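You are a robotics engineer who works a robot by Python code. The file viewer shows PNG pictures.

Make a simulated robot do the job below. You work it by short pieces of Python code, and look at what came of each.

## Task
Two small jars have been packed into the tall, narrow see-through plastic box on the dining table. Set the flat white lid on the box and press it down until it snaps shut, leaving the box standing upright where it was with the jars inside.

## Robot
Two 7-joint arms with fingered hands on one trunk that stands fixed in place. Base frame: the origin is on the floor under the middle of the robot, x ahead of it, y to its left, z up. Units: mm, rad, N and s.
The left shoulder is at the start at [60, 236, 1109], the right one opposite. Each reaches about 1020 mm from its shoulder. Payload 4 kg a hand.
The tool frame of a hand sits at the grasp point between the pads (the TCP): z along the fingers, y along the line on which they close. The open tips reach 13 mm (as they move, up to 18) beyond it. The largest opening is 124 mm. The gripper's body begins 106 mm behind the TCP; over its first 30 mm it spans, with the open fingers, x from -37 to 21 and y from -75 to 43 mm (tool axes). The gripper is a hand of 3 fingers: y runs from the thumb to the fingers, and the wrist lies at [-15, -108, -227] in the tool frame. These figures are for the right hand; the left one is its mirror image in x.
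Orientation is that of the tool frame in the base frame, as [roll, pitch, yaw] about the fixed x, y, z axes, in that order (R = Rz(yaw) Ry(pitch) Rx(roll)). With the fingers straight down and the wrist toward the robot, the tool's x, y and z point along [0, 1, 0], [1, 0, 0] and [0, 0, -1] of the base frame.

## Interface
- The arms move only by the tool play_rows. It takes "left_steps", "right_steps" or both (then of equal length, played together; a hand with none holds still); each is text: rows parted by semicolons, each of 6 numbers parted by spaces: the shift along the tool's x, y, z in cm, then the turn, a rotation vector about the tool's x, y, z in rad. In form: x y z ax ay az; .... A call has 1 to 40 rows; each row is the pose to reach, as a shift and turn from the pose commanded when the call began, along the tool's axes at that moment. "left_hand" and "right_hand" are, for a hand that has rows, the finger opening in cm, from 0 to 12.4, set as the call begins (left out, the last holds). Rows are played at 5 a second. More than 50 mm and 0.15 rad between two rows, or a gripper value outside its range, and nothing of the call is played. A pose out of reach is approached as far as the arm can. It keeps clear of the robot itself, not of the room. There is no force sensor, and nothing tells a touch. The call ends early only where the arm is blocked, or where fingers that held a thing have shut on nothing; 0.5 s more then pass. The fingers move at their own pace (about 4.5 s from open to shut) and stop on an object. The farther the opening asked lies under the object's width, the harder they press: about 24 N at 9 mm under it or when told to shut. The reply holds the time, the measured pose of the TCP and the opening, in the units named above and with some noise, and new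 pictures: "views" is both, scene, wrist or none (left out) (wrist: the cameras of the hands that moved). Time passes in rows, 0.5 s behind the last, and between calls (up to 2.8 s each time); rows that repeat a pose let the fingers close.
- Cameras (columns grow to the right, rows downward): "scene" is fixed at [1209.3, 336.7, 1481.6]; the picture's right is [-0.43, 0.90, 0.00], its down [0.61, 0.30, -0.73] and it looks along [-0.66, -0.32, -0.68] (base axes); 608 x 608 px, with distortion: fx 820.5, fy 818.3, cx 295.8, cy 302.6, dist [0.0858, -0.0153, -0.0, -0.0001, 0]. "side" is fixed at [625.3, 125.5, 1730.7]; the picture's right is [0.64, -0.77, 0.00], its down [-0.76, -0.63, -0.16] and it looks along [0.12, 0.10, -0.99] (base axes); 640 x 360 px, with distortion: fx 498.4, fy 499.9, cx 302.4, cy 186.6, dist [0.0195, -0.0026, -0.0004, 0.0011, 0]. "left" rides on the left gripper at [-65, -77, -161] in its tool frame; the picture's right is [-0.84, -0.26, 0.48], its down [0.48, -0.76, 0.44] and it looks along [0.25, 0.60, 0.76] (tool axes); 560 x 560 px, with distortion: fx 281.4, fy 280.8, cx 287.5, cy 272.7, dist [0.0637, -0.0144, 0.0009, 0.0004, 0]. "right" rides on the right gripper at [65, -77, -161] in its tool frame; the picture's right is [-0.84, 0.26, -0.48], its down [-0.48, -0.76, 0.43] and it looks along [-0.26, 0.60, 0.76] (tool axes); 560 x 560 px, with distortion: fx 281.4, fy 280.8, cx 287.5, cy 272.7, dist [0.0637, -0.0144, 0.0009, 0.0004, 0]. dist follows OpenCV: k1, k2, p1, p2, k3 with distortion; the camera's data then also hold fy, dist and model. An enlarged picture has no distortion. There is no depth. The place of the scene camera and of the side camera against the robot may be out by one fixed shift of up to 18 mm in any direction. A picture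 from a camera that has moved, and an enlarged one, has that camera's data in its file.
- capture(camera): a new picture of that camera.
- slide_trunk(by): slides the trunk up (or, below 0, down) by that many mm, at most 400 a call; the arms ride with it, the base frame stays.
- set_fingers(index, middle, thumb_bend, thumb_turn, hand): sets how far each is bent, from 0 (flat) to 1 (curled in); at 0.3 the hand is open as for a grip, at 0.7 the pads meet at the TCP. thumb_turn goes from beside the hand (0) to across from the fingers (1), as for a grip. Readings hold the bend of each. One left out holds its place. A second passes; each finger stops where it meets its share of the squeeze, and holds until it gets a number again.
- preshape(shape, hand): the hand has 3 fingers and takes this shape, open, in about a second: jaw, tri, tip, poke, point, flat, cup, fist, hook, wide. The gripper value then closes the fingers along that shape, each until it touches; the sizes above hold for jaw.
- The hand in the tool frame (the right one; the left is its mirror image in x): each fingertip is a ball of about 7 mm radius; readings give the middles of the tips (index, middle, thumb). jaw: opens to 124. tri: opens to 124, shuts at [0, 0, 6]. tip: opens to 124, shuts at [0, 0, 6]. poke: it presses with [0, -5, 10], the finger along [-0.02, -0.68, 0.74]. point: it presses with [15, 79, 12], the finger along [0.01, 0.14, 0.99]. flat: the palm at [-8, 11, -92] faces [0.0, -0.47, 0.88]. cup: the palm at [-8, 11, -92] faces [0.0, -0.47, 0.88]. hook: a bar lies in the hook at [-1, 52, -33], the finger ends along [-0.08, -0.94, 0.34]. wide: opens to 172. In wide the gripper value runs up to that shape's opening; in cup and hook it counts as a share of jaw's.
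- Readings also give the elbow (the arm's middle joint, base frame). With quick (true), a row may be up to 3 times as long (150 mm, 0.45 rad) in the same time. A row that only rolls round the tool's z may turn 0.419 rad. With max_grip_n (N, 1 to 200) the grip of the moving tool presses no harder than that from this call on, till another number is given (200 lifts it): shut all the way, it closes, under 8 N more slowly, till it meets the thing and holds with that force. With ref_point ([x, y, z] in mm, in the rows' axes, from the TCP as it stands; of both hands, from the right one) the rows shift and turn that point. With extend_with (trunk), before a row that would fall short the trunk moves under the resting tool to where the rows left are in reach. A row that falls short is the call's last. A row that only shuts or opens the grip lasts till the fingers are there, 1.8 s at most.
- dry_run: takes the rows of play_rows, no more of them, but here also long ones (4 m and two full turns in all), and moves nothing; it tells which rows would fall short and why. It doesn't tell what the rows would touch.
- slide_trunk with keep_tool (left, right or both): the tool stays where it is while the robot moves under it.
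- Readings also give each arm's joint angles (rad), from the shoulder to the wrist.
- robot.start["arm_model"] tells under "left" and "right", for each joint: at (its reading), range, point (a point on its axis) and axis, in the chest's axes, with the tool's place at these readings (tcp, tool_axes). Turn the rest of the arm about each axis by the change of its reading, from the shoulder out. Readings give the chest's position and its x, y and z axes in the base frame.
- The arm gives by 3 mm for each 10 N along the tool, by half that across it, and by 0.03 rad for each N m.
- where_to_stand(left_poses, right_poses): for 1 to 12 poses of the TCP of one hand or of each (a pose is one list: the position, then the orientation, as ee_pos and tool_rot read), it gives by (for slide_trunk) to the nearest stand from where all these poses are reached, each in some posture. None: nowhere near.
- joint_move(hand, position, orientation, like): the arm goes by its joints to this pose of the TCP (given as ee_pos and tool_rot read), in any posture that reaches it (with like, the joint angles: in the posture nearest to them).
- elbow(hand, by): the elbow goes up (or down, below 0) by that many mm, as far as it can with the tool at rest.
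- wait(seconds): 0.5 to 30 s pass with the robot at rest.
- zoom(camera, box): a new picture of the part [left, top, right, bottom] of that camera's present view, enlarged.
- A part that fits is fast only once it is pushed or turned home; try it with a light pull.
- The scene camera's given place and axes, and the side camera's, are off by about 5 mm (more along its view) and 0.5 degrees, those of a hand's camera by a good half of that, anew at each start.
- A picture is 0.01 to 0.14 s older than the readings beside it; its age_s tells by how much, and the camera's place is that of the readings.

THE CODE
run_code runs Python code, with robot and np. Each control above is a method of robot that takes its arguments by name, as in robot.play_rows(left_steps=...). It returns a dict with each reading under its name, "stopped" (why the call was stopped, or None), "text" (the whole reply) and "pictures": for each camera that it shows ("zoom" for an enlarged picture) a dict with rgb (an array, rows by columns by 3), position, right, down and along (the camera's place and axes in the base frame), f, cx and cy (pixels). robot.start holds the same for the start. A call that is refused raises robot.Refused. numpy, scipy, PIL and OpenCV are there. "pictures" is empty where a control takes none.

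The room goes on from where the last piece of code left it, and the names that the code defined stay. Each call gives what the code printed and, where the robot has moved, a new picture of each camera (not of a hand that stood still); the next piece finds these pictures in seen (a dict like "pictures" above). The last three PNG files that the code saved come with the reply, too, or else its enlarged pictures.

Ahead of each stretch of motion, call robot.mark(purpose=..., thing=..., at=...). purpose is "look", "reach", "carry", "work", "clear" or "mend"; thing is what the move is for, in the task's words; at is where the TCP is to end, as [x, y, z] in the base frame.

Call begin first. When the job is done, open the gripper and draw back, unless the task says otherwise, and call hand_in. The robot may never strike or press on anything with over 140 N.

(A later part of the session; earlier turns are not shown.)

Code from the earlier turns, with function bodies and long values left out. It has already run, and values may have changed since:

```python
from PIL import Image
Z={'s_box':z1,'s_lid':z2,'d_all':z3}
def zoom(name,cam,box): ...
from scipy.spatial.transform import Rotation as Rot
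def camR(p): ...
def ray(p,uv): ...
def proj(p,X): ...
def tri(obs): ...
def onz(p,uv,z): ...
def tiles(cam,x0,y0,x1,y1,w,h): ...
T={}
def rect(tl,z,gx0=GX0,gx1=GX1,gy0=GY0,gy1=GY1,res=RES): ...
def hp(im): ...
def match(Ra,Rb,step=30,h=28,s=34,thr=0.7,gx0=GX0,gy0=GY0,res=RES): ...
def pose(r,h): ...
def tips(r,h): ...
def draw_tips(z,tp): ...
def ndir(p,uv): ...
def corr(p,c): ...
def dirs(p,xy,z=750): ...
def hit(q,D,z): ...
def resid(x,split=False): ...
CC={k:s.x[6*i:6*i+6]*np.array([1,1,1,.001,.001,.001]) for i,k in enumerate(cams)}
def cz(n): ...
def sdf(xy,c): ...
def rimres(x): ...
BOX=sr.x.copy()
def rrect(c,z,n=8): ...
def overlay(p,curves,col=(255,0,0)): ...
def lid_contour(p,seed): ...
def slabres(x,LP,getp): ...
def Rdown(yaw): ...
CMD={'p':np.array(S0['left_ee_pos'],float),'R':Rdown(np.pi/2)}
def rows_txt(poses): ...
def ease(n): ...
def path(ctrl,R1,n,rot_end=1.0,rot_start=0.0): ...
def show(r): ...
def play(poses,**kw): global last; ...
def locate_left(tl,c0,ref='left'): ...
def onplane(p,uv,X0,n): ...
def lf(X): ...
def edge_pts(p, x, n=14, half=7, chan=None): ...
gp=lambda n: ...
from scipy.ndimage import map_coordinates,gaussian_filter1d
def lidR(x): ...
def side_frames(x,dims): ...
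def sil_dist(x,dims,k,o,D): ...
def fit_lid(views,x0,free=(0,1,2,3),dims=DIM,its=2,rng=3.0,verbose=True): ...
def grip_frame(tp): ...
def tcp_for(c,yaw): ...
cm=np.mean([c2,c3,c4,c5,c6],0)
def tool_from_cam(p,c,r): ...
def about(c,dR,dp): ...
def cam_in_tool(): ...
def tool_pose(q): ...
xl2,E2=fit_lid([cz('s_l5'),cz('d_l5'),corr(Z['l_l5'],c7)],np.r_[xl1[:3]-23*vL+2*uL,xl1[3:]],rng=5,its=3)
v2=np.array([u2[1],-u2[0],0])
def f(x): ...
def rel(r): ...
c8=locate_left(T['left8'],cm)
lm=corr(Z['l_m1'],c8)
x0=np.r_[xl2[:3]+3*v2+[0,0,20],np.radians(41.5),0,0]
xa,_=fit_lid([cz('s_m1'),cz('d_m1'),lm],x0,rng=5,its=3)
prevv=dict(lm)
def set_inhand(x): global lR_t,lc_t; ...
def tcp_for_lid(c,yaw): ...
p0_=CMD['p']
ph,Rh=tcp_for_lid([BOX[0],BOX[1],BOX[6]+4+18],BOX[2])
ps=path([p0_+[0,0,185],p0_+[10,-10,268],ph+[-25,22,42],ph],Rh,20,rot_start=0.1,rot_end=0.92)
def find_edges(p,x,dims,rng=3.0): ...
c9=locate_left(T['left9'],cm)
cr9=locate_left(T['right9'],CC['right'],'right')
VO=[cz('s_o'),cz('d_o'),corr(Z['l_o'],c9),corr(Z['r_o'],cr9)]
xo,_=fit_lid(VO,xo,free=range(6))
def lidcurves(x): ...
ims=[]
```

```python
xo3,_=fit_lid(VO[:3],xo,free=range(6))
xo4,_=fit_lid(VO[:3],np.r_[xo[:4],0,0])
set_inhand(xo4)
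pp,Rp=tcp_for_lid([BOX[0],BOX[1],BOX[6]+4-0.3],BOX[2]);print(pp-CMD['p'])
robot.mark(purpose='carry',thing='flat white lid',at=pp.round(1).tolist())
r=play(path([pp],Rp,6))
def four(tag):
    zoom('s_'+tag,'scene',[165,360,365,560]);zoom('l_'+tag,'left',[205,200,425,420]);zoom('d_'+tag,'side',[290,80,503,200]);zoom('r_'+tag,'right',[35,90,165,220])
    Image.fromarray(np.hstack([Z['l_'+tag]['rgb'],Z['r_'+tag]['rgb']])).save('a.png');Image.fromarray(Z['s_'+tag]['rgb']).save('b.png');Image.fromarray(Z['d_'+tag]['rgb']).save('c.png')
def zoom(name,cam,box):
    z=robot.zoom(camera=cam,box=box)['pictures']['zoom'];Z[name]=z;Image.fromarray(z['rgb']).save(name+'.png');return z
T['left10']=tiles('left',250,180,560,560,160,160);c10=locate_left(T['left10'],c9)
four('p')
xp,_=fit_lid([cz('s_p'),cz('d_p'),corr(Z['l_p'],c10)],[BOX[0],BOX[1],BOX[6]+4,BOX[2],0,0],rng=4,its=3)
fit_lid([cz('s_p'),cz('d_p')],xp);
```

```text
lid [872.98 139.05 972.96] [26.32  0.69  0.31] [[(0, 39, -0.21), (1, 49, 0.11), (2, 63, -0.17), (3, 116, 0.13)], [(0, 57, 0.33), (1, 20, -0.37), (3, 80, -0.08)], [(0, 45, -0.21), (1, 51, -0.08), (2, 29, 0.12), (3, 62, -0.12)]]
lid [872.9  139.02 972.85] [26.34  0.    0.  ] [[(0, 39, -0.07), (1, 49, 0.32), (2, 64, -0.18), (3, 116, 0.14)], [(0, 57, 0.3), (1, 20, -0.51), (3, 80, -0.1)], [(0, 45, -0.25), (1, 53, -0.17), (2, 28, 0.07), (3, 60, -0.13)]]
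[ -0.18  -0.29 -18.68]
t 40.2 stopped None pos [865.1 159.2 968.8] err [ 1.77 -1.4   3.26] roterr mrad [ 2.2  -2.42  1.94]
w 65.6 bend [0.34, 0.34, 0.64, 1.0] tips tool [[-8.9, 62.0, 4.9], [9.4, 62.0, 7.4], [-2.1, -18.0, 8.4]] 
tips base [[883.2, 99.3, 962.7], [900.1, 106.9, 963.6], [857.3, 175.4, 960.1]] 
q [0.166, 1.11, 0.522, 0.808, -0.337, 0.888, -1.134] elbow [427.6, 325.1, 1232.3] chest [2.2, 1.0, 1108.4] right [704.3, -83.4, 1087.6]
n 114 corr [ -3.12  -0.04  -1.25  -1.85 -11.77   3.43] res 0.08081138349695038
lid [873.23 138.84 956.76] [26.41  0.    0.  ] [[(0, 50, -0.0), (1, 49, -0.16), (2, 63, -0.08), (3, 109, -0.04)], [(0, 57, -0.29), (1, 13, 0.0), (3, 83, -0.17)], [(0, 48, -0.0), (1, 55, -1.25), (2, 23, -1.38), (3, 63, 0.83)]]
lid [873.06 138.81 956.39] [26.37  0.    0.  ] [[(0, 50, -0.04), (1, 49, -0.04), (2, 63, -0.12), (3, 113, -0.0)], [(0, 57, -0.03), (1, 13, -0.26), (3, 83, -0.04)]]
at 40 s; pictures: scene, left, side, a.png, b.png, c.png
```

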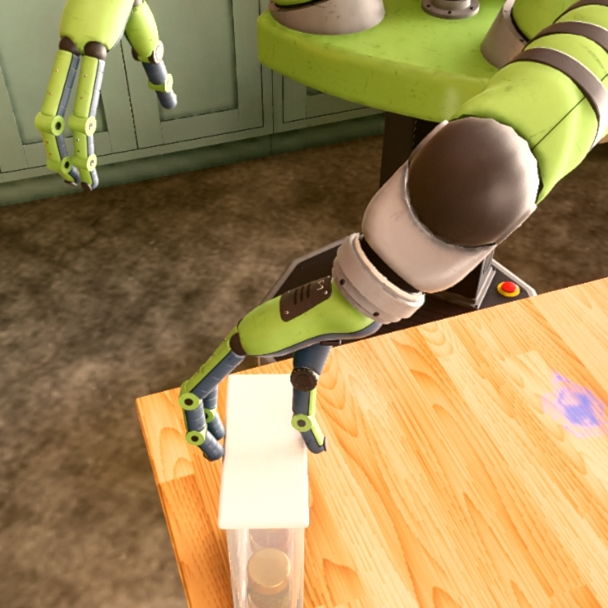

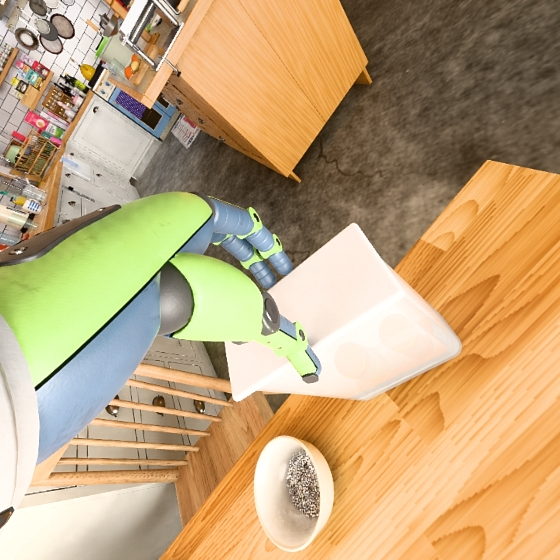

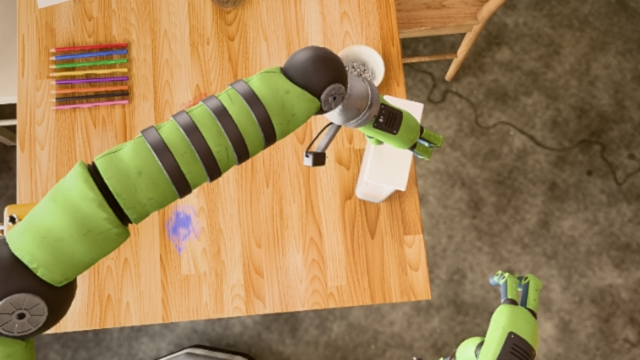

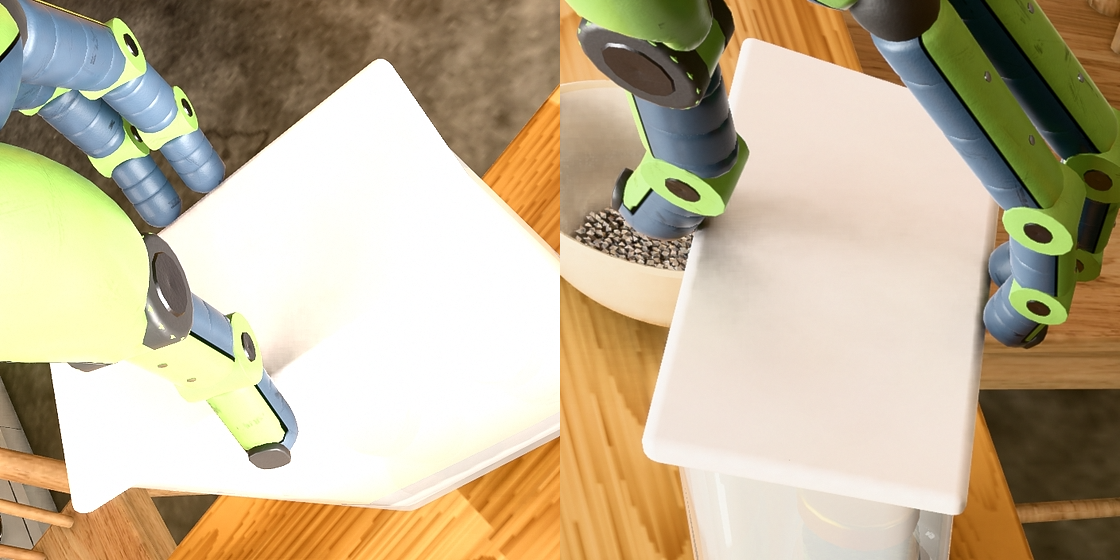

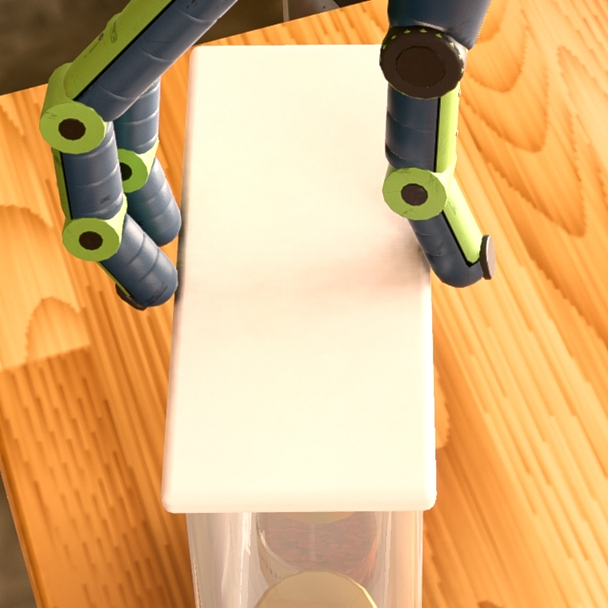

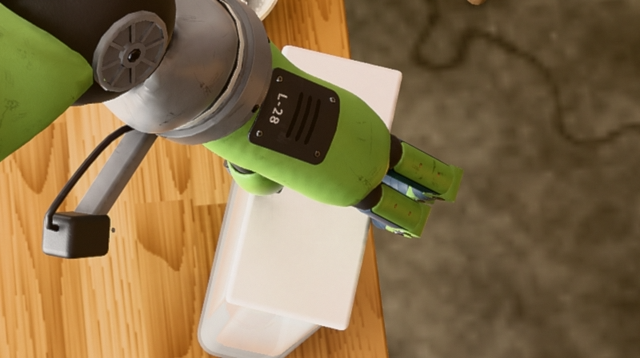

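```python
zoom('l_p2','left',[205,200,425,420])
def edge_profile(im,pts,nrm,half=8):
    out=[]
    for p in pts:
        e=np.linspace(-half,half,161);uv=p+np.outer(e,nrm);f=map_coordinates(im[...,2].astype(float),uv.T[::-1],order=1)
        g=np.abs(gaussian_filter1d(f,6,order=1));i=np.argmax(g);out.append(e[i])
    return np.median(out)
segs={'far side near end':((260,150),(360,72)),'near end':((398,78),(435,128)),'far end':((54,385),(71,490)),'thumb side far end':((92,508),(120,491))}
for k,(a,b) in segs.items():
    a,b=np.array(a,float),np.array(b,float);t=(b-a)/np.linalg.norm(b-a);n=np.array([t[1],-t[0]])
    print(k,n,[round(edge_profile(Z[nm]['rgb'],np.linspace(a,b,30),n),2) for nm in ('l_l9','l_m1','l_o','l_p','l_p2')])
fit_lid([cz('s_o'),cz('d_o')],xo4,free=(0,1,2,3,5));fit_lid([cz('s_p'),cz('d_p')],xp,free=(0,1,2,3,5));
zoom('l_e1','left',[215,350,295,430]);zoom('l_e2','left',[345,215,425,295]);zoom('r_e','right',[45,175,145,275]);
```

```text
far side near end [-0.62 -0.79] [np.float64(-1.1), np.float64(-1.2), np.float64(-1.1), np.float64(0.05), np.float64(0.05)]
near end [ 0.8  -0.59] [np.float64(0.65), np.float64(0.65), np.float64(0.75), np.float64(1.05), np.float64(1.05)]
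far end [ 0.99 -0.16] [np.float64(-0.7), np.float64(-0.1), np.float64(-0.15), np.float64(-1.4), np.float64(-1.3)]
thumb side far end [-0.52 -0.85] [np.float64(-3.1), np.float64(-3.0), np.float64(-2.9), np.float64(-2.2), np.float64(-2.1)]
lid [873.08 139.11 973.35] [26.3   0.    0.16] [[(0, 39, -0.07), (1, 48, 0.0), (2, 63, -0.18), (3, 116, 0.05)], [(0, 57, -0.03), (1, 19, -0.18), (3, 80, -0.16)]]
lid [873.06 138.81 956.39] [26.38  0.   -0.02] [[(0, 50, -0.04), (1, 49, 0.0), (2, 63, -0.12), (3, 113, -0.0)], [(0, 57, -0.04), (1, 13, -0.26), (3, 83, -0.04)]]
at 40 s; pictures: l_e1.png, l_e2.png, r_e.png
```

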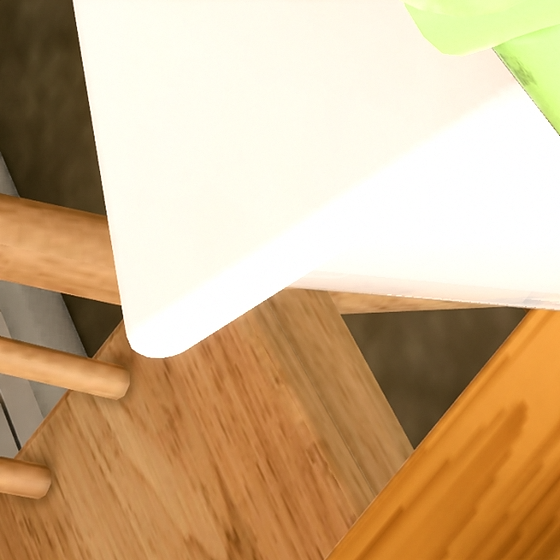

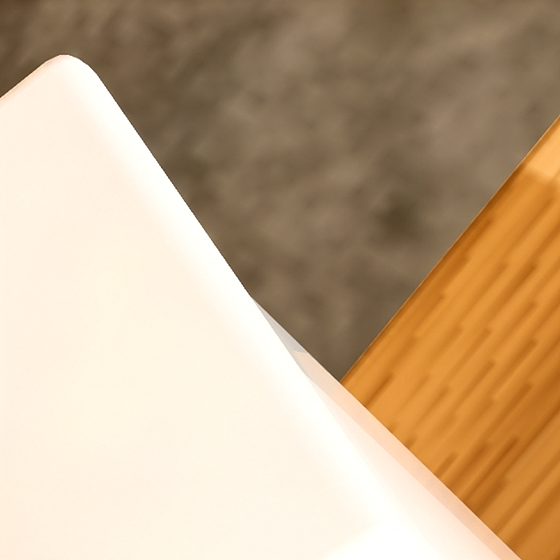

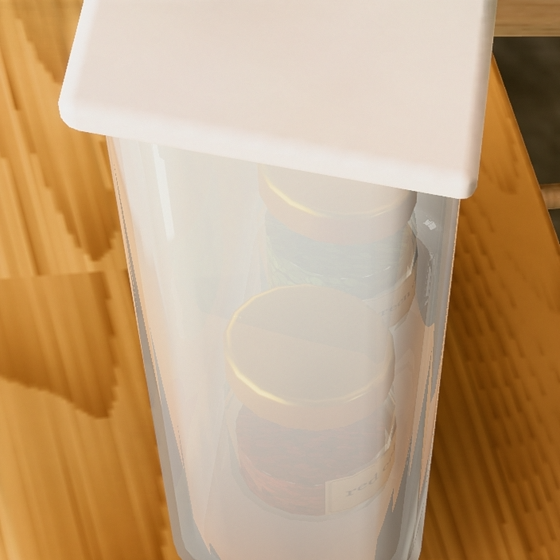

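```python
PLACE=(CMD['p'].copy(),CMD['R'].copy());r_place=r
up=CMD['p']+[0,0,26]
robot.mark(purpose='clear',thing='flat white lid',at=up.round(1).tolist())
r=robot.set_fingers(index=0.30,middle=0.30,thumb_bend=0.58,hand='left');show(r)
if r['left_gripper_width']>73:
    r=play(path([up],CMD['R'],4))
four('q')
xq,_=fit_lid([cz('s_q'),cz('d_q')],xp);
```

```text
t 41.6 stopped None pos [865.7 159.7 965.6] err [ 2.37 -0.9   0.06] roterr mrad [ 2.2  -2.42  1.94]
w 79.5 bend [0.3, 0.3, 0.08, 1.0] tips tool [[-8.9, 69.0, 5.5], [9.6, 68.9, 5.1], [0.7, -24.8, 11.4]] 
tips base [[886.8, 93.5, 959.0], [903.3, 101.0, 962.7], [858.1, 183.4, 954.4]] 
q [0.166, 1.112, 0.522, 0.808, -0.337, 0.887, -1.134] elbow [432.0, 326.7, 1231.9] chest [2.4, 1.0, 1108.3] right [704.5, -83.4, 1087.5]
t 43.1 stopped None pos [865.5 158.9 992.5] err [ 2.17 -1.7   0.96] roterr mrad [ 2.2  -2.42  1.94]
w 72.7 bend [0.3, 0.3, 0.56, 1.0] tips tool [[-8.9, 69.0, 5.5], [9.6, 68.9, 5.1], [-0.7, -18.2, 11.0]] 
tips base [[886.6, 92.7, 985.9], [903.1, 100.2, 989.6], [859.3, 176.0, 981.5]] 
q [0.148, 1.093, 0.522, 0.775, -0.332, 0.934, -1.124] elbow [429.4, 321.9, 1240.3] chest [2.4, 1.0, 1108.3] right [704.5, -83.4, 1087.4]
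lid [873.15 138.77 956.41] [26.34  0.    0.  ] [[(0, 49, -0.05), (1, 57, -0.03), (2, 96, -0.07), (3, 137, -0.0)], [(0, 35, -0.03), (1, 13, -0.21), (3, 80, -0.05)]]
at 43 s; pictures: scene, left, side, a.png, b.png, c.png
```

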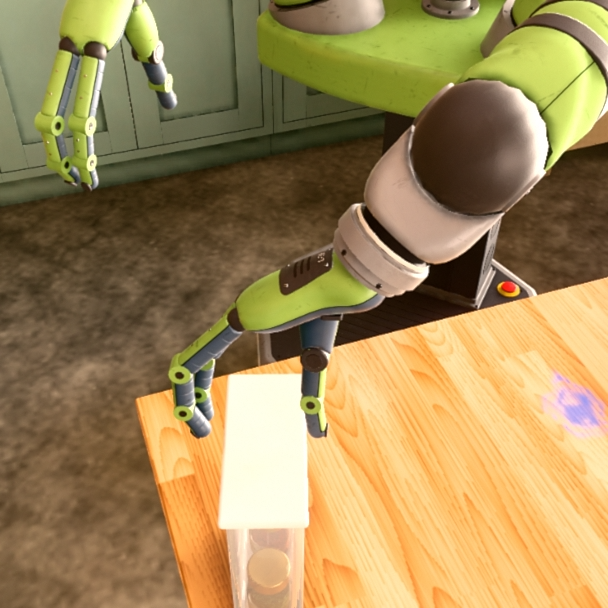

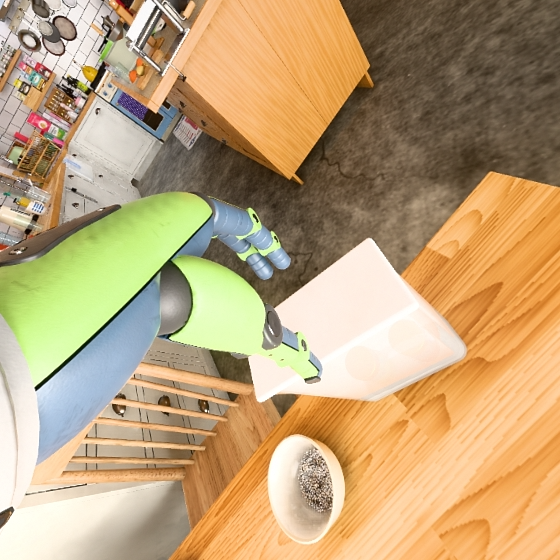

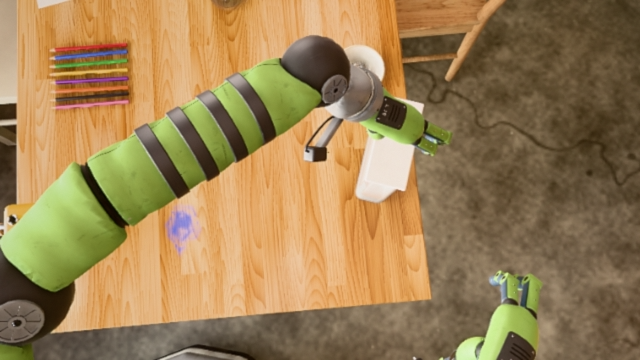

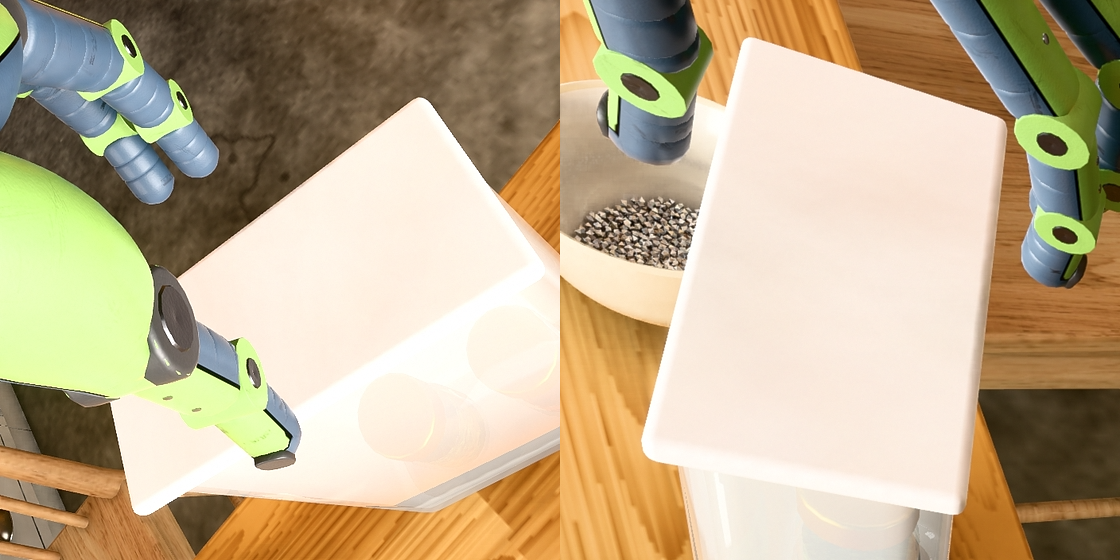

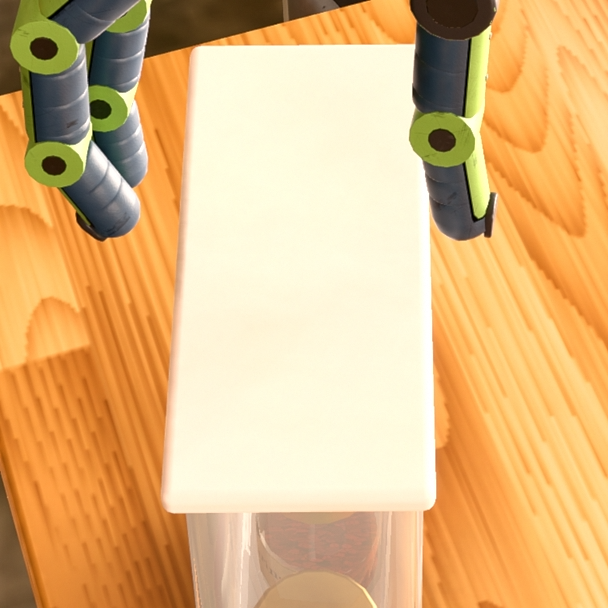

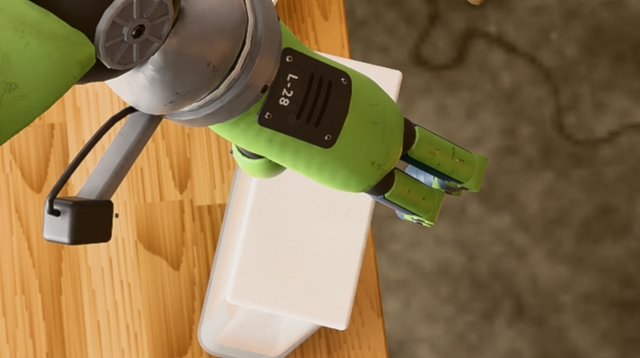

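```python
Rpress=Rdown(np.radians(40))@Rot.from_euler('y',np.radians(4)).as_matrix()
ctr=np.array([BOX[0]+0.2,BOX[1],0])
pp=ctr-Rpress@np.array([0,-4,12]);pp[2]=986
print(pp,'wrist',pp+Rpress@[15,-108,-227])
ps=path([pp],Rpress,9)+[(pp,Rpress)]*5
print(robot.dry_run(left_steps=rows_txt(ps+[(pp-[0,0,40],Rpress)]))['text'])
robot.mark(purpose='reach',thing='flat white lid',at=pp.round(1).tolist())
r=play(ps,left_hand=0,max_grip_n=200);print(r['left_shape'])
four('w')
xw,_=fit_lid([cz('s_w'),cz('d_w')],xp);
```

```text
[874.82 135.12 986.  ] wrist [ 804.74  217.29 1213.49]
every row is in reach
left fingertips at the last pose, as now bent (base frame): [[914.0, 76.0, 941.0], [927.0, 87.0, 943.0], [864.0, 147.0, 936.0]]
t 46.6 stopped None pos [877.1 133.4 987.8] err [ 2.28 -1.72  1.8 ] roterr mrad [ 1.46  2.28 -1.95]
w 3.8 bend [0.65, 0.65, 0.7, 1.0] tips tool [[-7.9, 15.6, 4.7], [9.5, 15.2, 5.6], [-0.1, -2.7, 6.5]] 
tips base [[881.3, 116.6, 982.5], [894.4, 128.1, 982.8], [875.6, 135.7, 981.3]] 
q [0.052, 1.143, 0.41, 0.672, -0.332, 0.913, -0.798] elbow [437.5, 284.0, 1232.8] chest [2.4, 0.9, 1108.3] right [705.1, -84.4, 1087.9]
jaw
lid [873.19 138.77 956.44] [26.34  0.    0.  ] [[(0, 49, -0.08), (1, 37, -0.04), (2, 137, -0.04), (3, 87, -0.02)], [(1, 13, -0.15), (2, 11, 0.25), (3, 66, -0.09)]]
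at 47 s; pictures: scene, left, side, a.png, b.png, c.png
```

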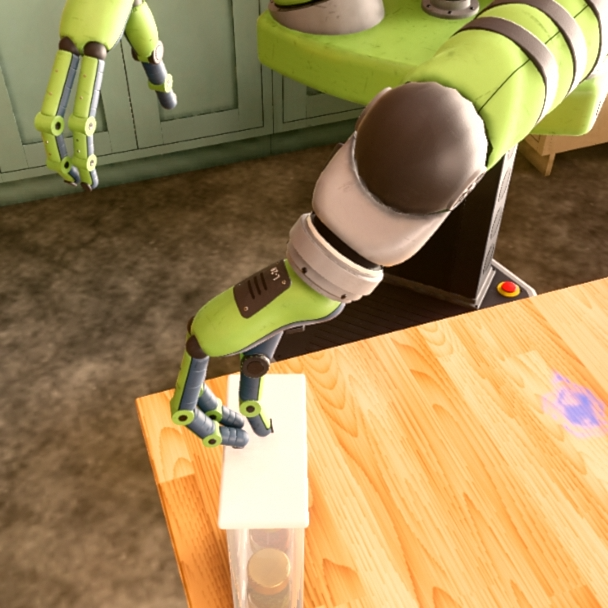

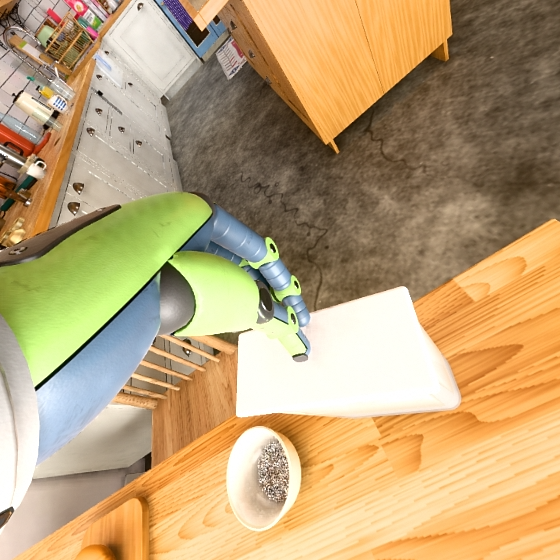

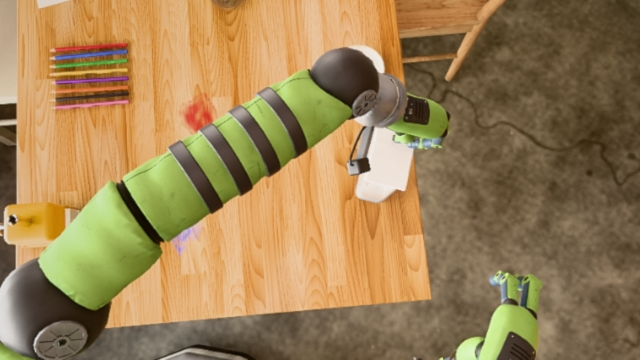

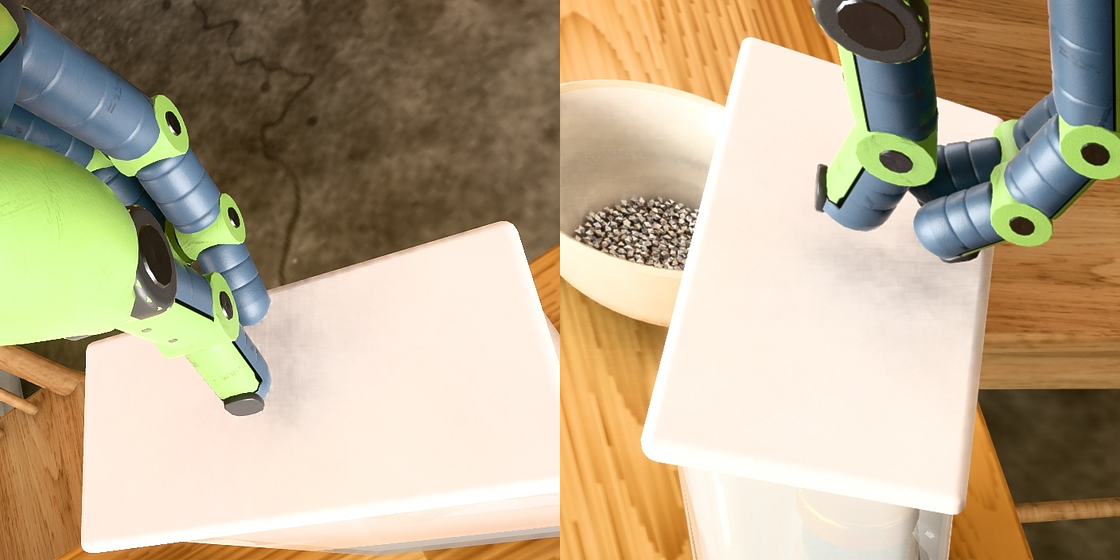

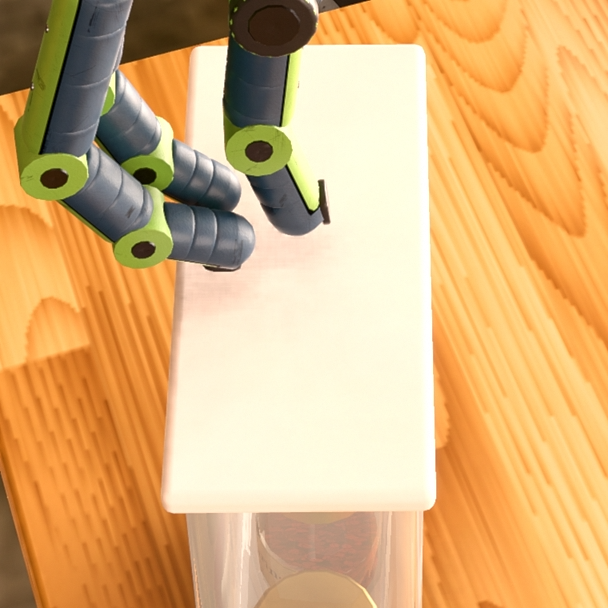

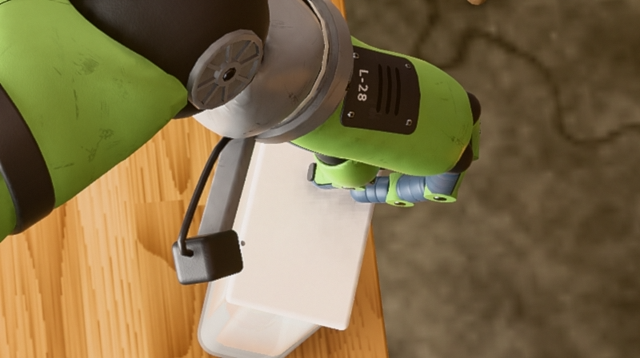

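```python
pc=CMD['p']-6.5*Rpress[:,1];pc[2]=0
zs=[983.5,979.5,976,973,970,967,964.5,962.5,961,961,961]
fr=[0.4,0.85,1,1,1,1,1,1,1,1,1]
ps=[(np.r_[(CMD['p']*(1-a)+pc*a)[:2],z],Rpress) for z,a in zip(zs,fr)]
robot.mark(purpose='work',thing='flat white lid',at=ps[-1][0].round(1).tolist())
r=play(ps)
four('x')
xx,_=fit_lid([cz('s_x'),cz('d_x')],xp);
```

```text
t 49.2 stopped None pos [872.3 137.3 972. ] err [ 1.65 -2.8  11.  ] roterr mrad [-6.73 -0.66 -2.51]
w 0.0 bend [0.71, 0.71, 0.71, 1.0] tips tool [[-6.6, 4.2, 4.0], [10.4, 4.3, 4.7], [2.5, -0.9, 6.9]] 
tips base [[870.2, 130.0, 967.6], [883.3, 140.8, 968.0], [874.0, 139.9, 965.3]] 
q [0.079, 1.133, 0.412, 0.737, -0.326, 0.859, -0.803] elbow [435.7, 293.4, 1232.6] chest [0.8, -0.6, 1108.9] right [704.6, -84.5, 1088.0]
lid [872.98 139.12 955.13] [26.31  0.    0.  ] [[(0, 48, -0.04), (1, 32, -0.04), (2, 137, -0.04), (3, 65, -0.04)], [(1, 12, -0.13), (3, 58, -0.07)]]
at 49 s; pictures: scene, left, side, a.png, b.png, c.png
```

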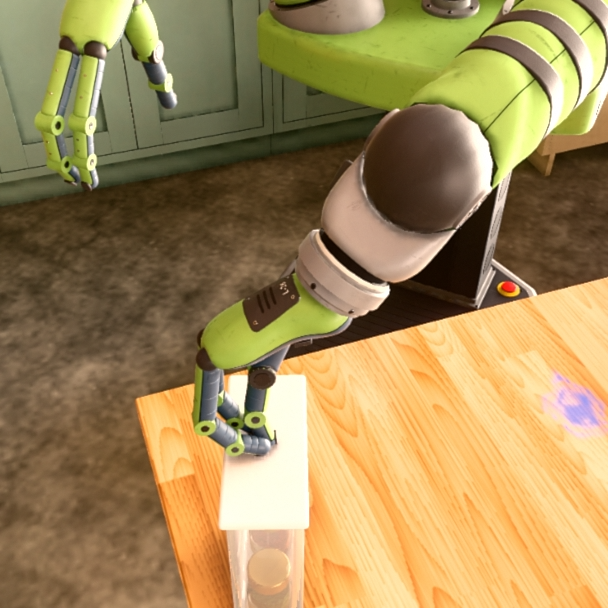

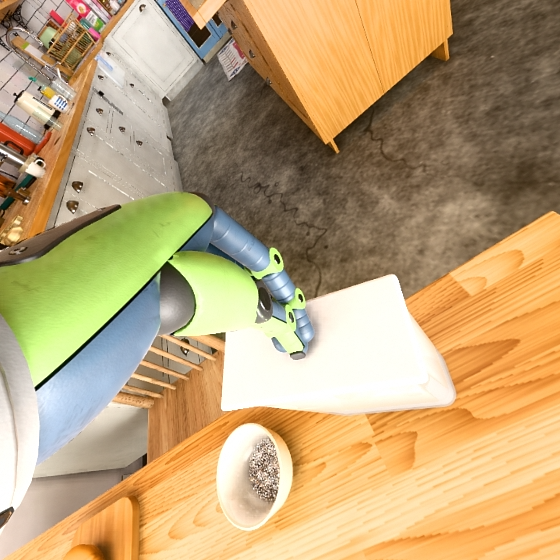

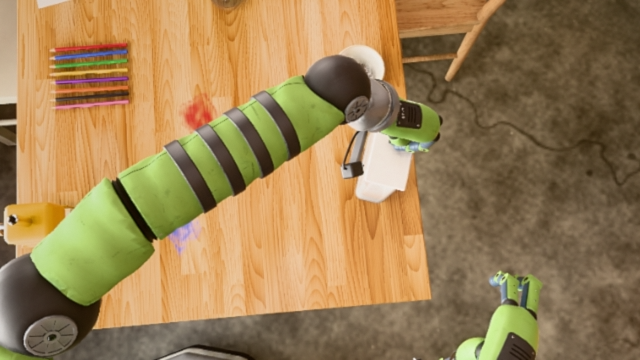

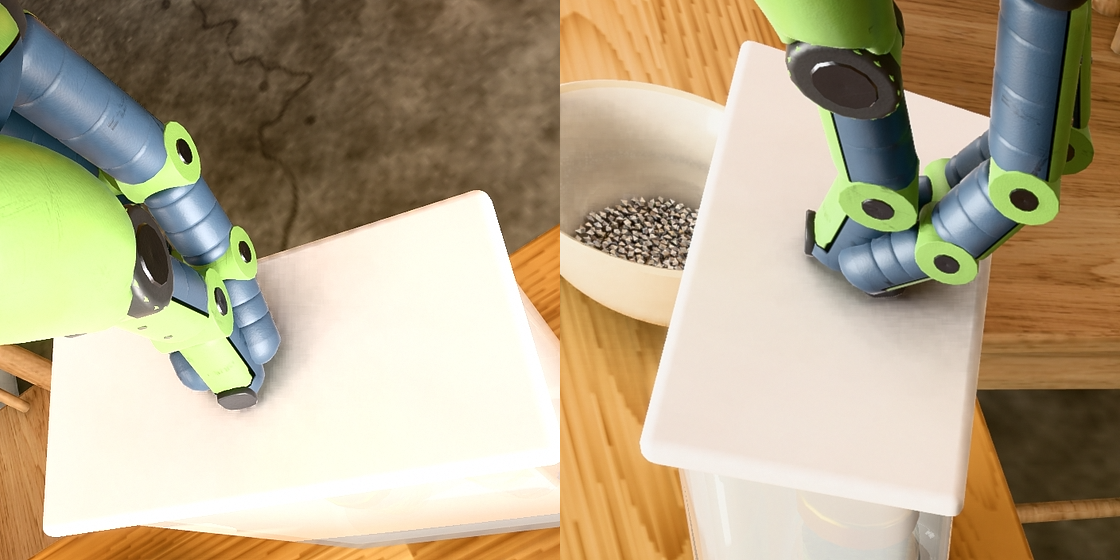

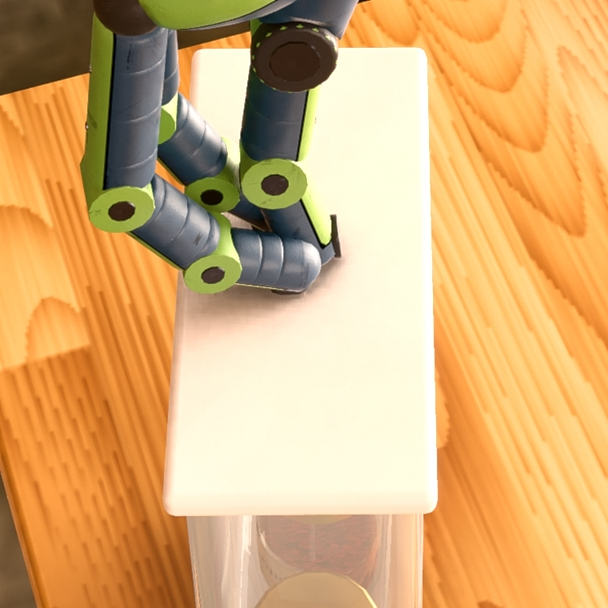

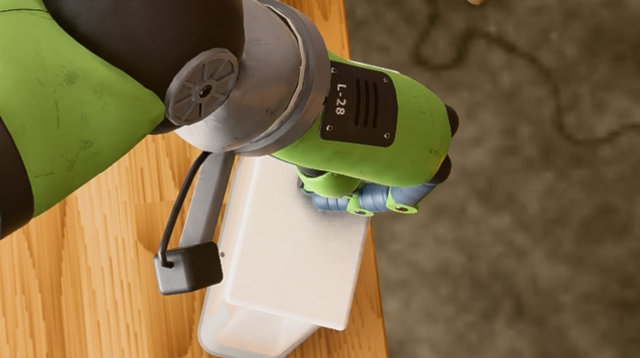

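```python
pe=CMD['p']-[0,0,8]
robot.mark(purpose='work',thing='flat white lid',at=pe.round(1).tolist())
r=play(path([pe],Rpress,4)+[(pe,Rpress)])
four('y')
xy,_=fit_lid([cz('s_y'),cz('d_y')],xx);
def scene_edges(names):
    for k,(a,b) in {'far end':((198,46),(222,46)),'near end':((180,513),(425,512)),'right':((431,300),(435,490)),'left':((172,330),(164,490))}.items():
        a,b=np.array(a,float),np.array(b,float);t=(b-a)/np.linalg.norm(b-a);n=np.array([-t[1],t[0]])
        print(k,n,[float(round(edge_profile(Z[nm]['rgb'],np.linspace(a,b,30),n,14),2)) for nm in names])
scene_edges(['s_q','s_w','s_x','s_y'])
```

```text
t 50.6 stopped None pos [872.  135.5 971.5] err [ 1.35 -4.6  18.5 ] roterr mrad [-4.39 -6.55  0.33]
w 0.0 bend [0.71, 0.71, 0.7, 1.0] tips tool [[-6.9, 3.2, 2.7], [10.4, 4.3, 4.7], [1.9, -1.7, 5.8]] 
tips base [[869.0, 128.7, 968.3], [883.0, 139.1, 967.6], [872.7, 138.3, 965.8]] 
q [0.079, 1.138, 0.412, 0.733, -0.326, 0.855, -0.805] elbow [436.3, 295.5, 1229.7] chest [1.2, -0.5, 1108.0] right [705.6, -84.2, 1088.5]
lid [873.18 139.03 955.04] [26.31  0.    0.  ] [[(0, 49, -0.04), (1, 32, -0.02), (2, 137, -0.04), (3, 63, -0.04)], [(1, 12, -0.2), (2, 4, 2.26), (3, 59, -0.09)]]
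far end [-0.  1.] [-0.7, -0.7, 2.27, 2.97]
near end [0. 1.] [-1.05, -1.05, 1.57, 2.45]
right [-1.    0.02] [-0.35, -0.35, -1.75, -1.05]
left [-1.   -0.05] [2.1, 2.19, 0.26, 0.87]
at 51 s; pictures: scene, side, a.png, b.png, c.png
```

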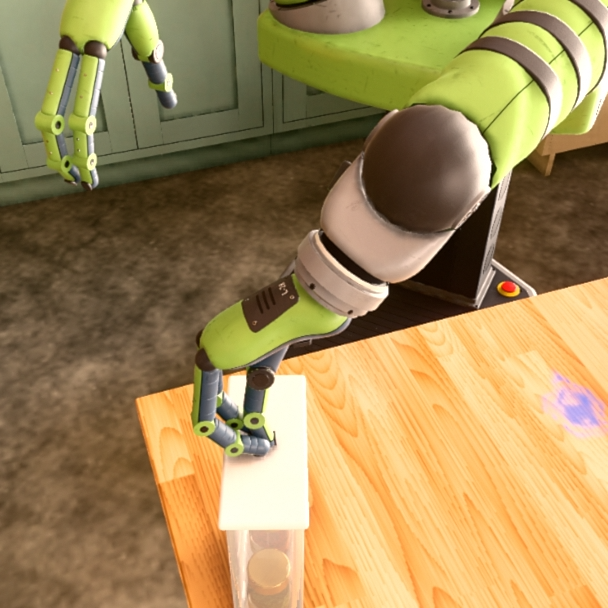

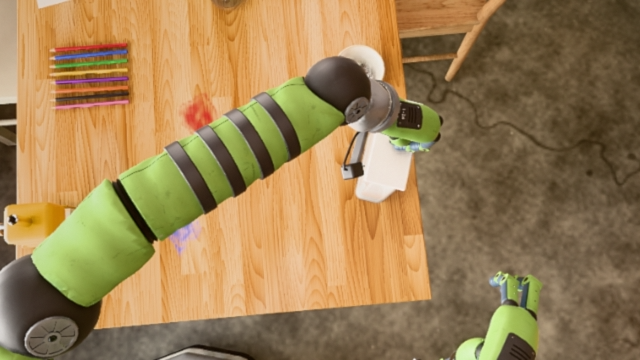

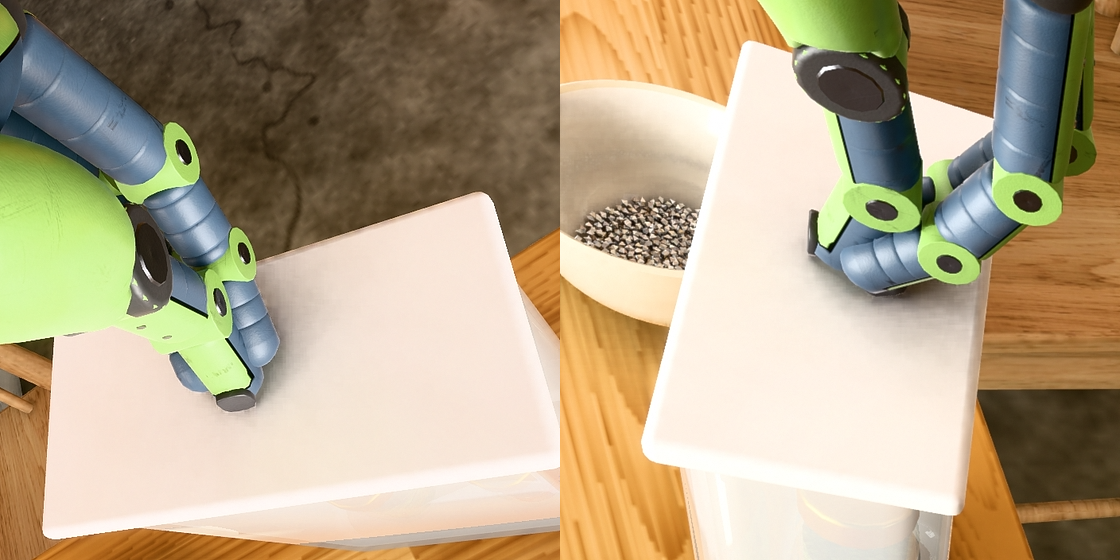

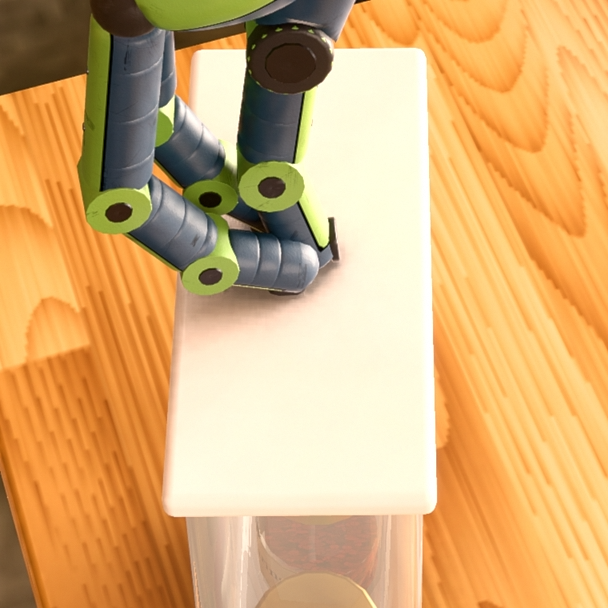

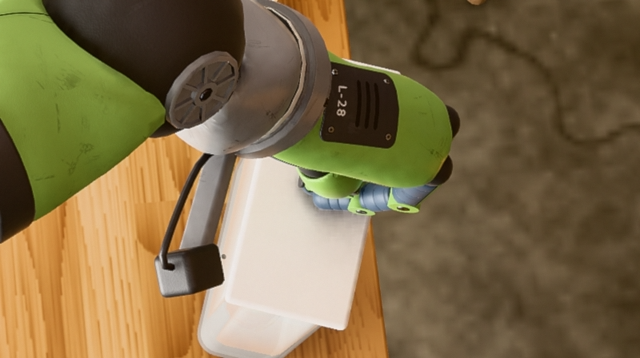

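```python
pu=np.r_[CMD['p'][:2],988]
robot.mark(purpose='clear',thing='flat white lid',at=pu.round(1).tolist())
r=play(path([pu],Rpress,7))
four('z')
xz,_=fit_lid([cz('s_z'),cz('d_z')],xx);
scene_edges(['s_q','s_w','s_x','s_y','s_z'])
```

```text
t 53.6 stopped None pos [872.2 138.5 988.1] err [ 1.55 -1.6   0.1 ] roterr mrad [ 1.59  3.69 -3.88]
w 0.0 bend [0.7, 0.7, 0.7, 1.0] tips tool [[-8.1, 6.5, 5.2], [10.3, 4.8, 5.6], [1.2, -2.8, 5.8]] 
tips base [[870.4, 128.6, 982.3], [883.4, 141.6, 983.2], [871.6, 141.7, 982.4]] 
q [0.066, 1.117, 0.407, 0.717, -0.325, 0.895, -0.798] elbow [433.4, 293.4, 1238.7] chest [4.0, 0.5, 1108.4] right [705.0, -84.3, 1087.3]
lid [873.15 139.17 955.29] [26.31  0.    0.  ] [[(0, 50, -0.05), (1, 37, -0.04), (2, 137, -0.04), (3, 73, -0.05)], [(1, 13, -0.15), (2, 4, 1.18), (3, 63, -0.1)]]
far end [-0.  1.] [-0.7, -0.7, 2.27, 2.97, 2.45]
near end [0. 1.] [-1.05, -1.05, 1.57, 2.45, 2.1]
right [-1.    0.02] [-0.35, -0.35, -1.75, -1.05, -1.58]
left [-1.   -0.05] [2.1, 2.19, 0.26, 0.87, 0.26]
at 55 s; pictures: scene, left, side, a.png, b.png, c.png
```

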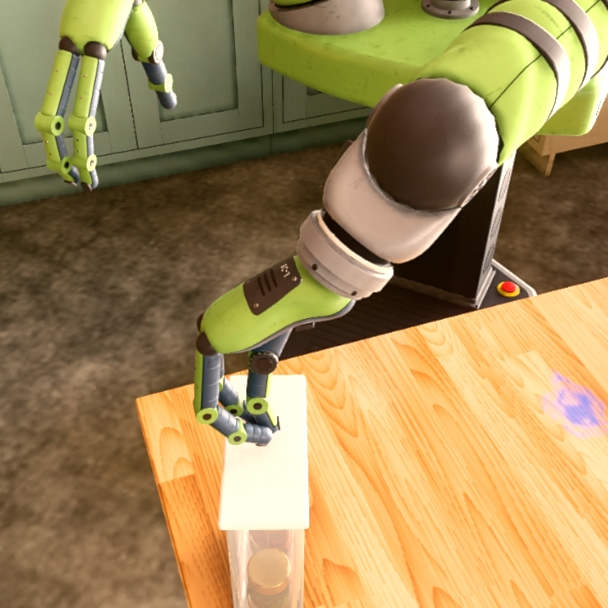

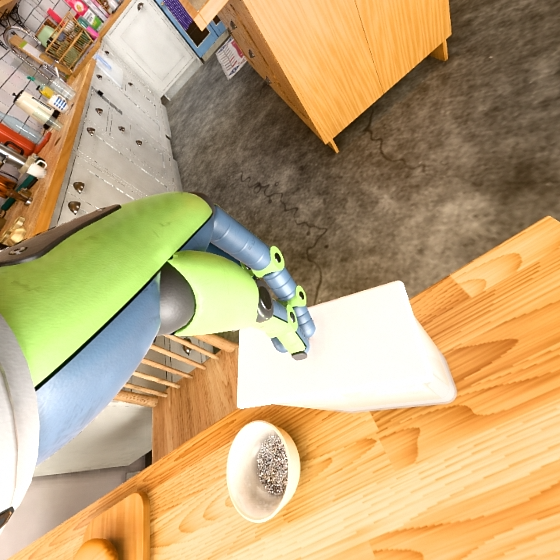

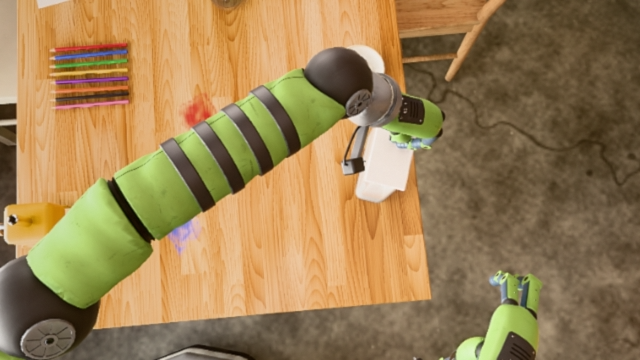

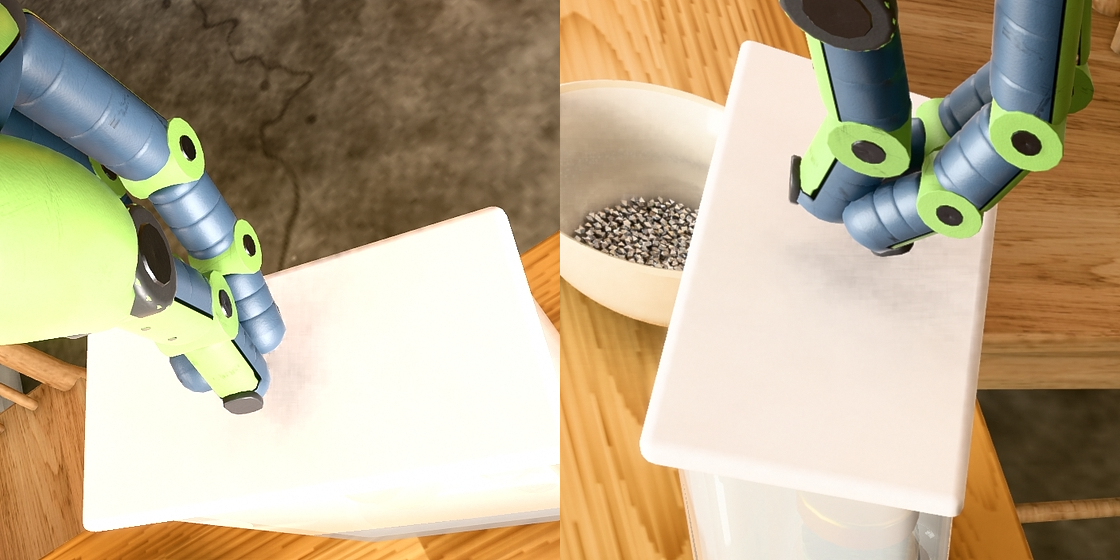

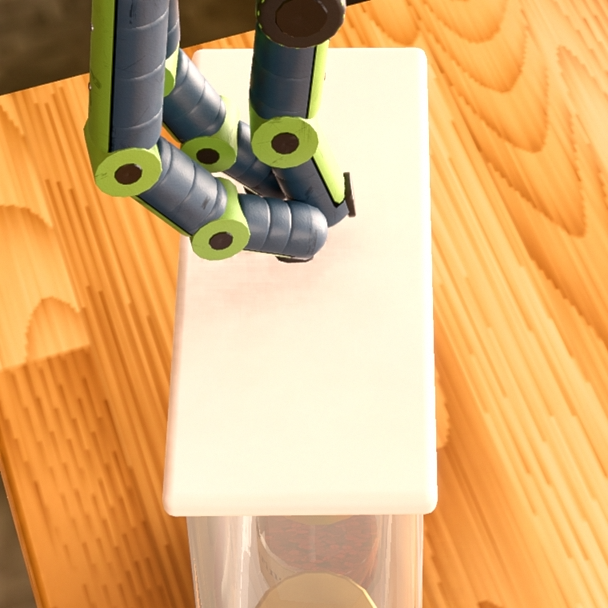

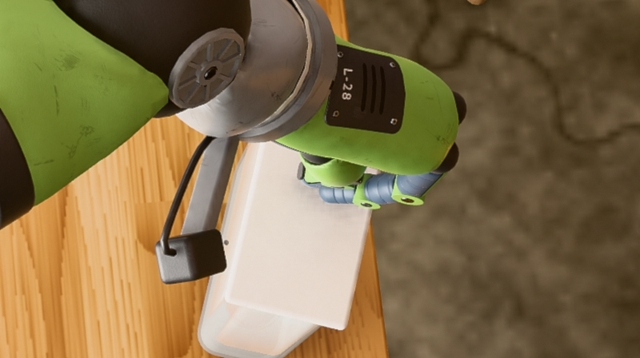

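```python
uB=np.array([np.cos(xz[3]),np.sin(xz[3]),0]);vB=np.array([uB[1],-uB[0],0])
Rq=Rot.from_rotvec(np.radians(-8)*uB).as_matrix()@Rdown(xz[3])@Rot.from_euler('y',np.radians(5)).as_matrix()
pq=np.r_[xz[:2],956.5]+39.5*vB-Rq@[0,42,4.7]-[1.3,-2,0]
print(pq,'wrist',pq+Rq@[15,-108,-227],np.linalg.norm(pq+[0,0,30]+Rq@[15,-108,-227]-[62,236,1108]))
pa=np.r_[pq[:2],988]
d=robot.dry_run(left_steps=rows_txt([(pa,Rq),(pq,Rq)]))['text'];print(d)
def relB(r): return ((tips(r,'left')+[0,0,-1.6])-xz[:3])@np.c_[uB,vB,[0,0,1]]
if d.startswith('every'):
    robot.mark(purpose='reach',thing='flat white lid',at=pq.round(1).tolist())
    r=play(path([pa],Rq,15),left_hand=8.8,max_grip_n=12);print(relB(r))
    v=relB(r)[:,1]
    if min(v[:2])>44 and v[2]<-48:
        r=play(path([pq],Rq,6));print(relB(r))
four('t')
```

```text
[870.26 143.45 955.29] wrist [ 804.5   265.55 1165.49] 748.2157729284841
every row is in reach
left fingertips at the last pose, as now bent (base frame): [[867.0, 131.0, 950.0], [884.0, 142.0, 952.0], [871.0, 143.0, 950.0]]
t 61.0 stopped None pos [871.2 142.8 988.1] err [ 0.94 -0.65  0.1 ] roterr mrad [-0.6   2.41 -0.3 ]
w 87.1 bend [0.42, 0.41, 0.43, 0.99] tips tool [[-8.4, 50.8, 4.9], [9.1, 52.7, 4.8], [0.9, -52.7, 3.9]] 
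tips base [[886.7, 93.5, 989.6], [903.1, 99.7, 991.4], [849.4, 189.7, 977.0]] 
q [0.183, 1.154, 0.593, 0.703, -0.236, 0.951, -1.141] elbow [433.6, 322.0, 1215.9] chest [4.1, 0.7, 1108.4] right [705.0, -84.2, 1087.1]
[[ -8.09  46.97  32.72]
 [  9.34  48.63  34.55]
 [  1.09 -55.78  20.13]]
t 62.7 stopped None pos [872.6 142.8 955.4] err [ 2.34 -0.65  0.11] roterr mrad [-1.05  3.3  -2.3 ]
w 87.1 bend [0.42, 0.41, 0.43, 0.99] tips tool [[-8.4, 50.8, 4.9], [9.1, 52.7, 4.8], [0.9, -52.7, 3.9]] 
tips base [[888.0, 93.5, 956.9], [904.4, 99.7, 958.7], [850.9, 189.7, 944.3]] 
q [0.204, 1.183, 0.592, 0.731, -0.236, 0.904, -1.168] elbow [437.1, 324.6, 1205.0] chest [4.0, 0.6, 1108.4] right [705.0, -84.2, 1087.1]
[[ -6.94  47.58   0.03]
 [ 10.49  49.27   1.84]
 [  2.43 -55.15 -12.57]]
at 63 s; pictures: scene, left, side, a.png, b.png, c.png
```

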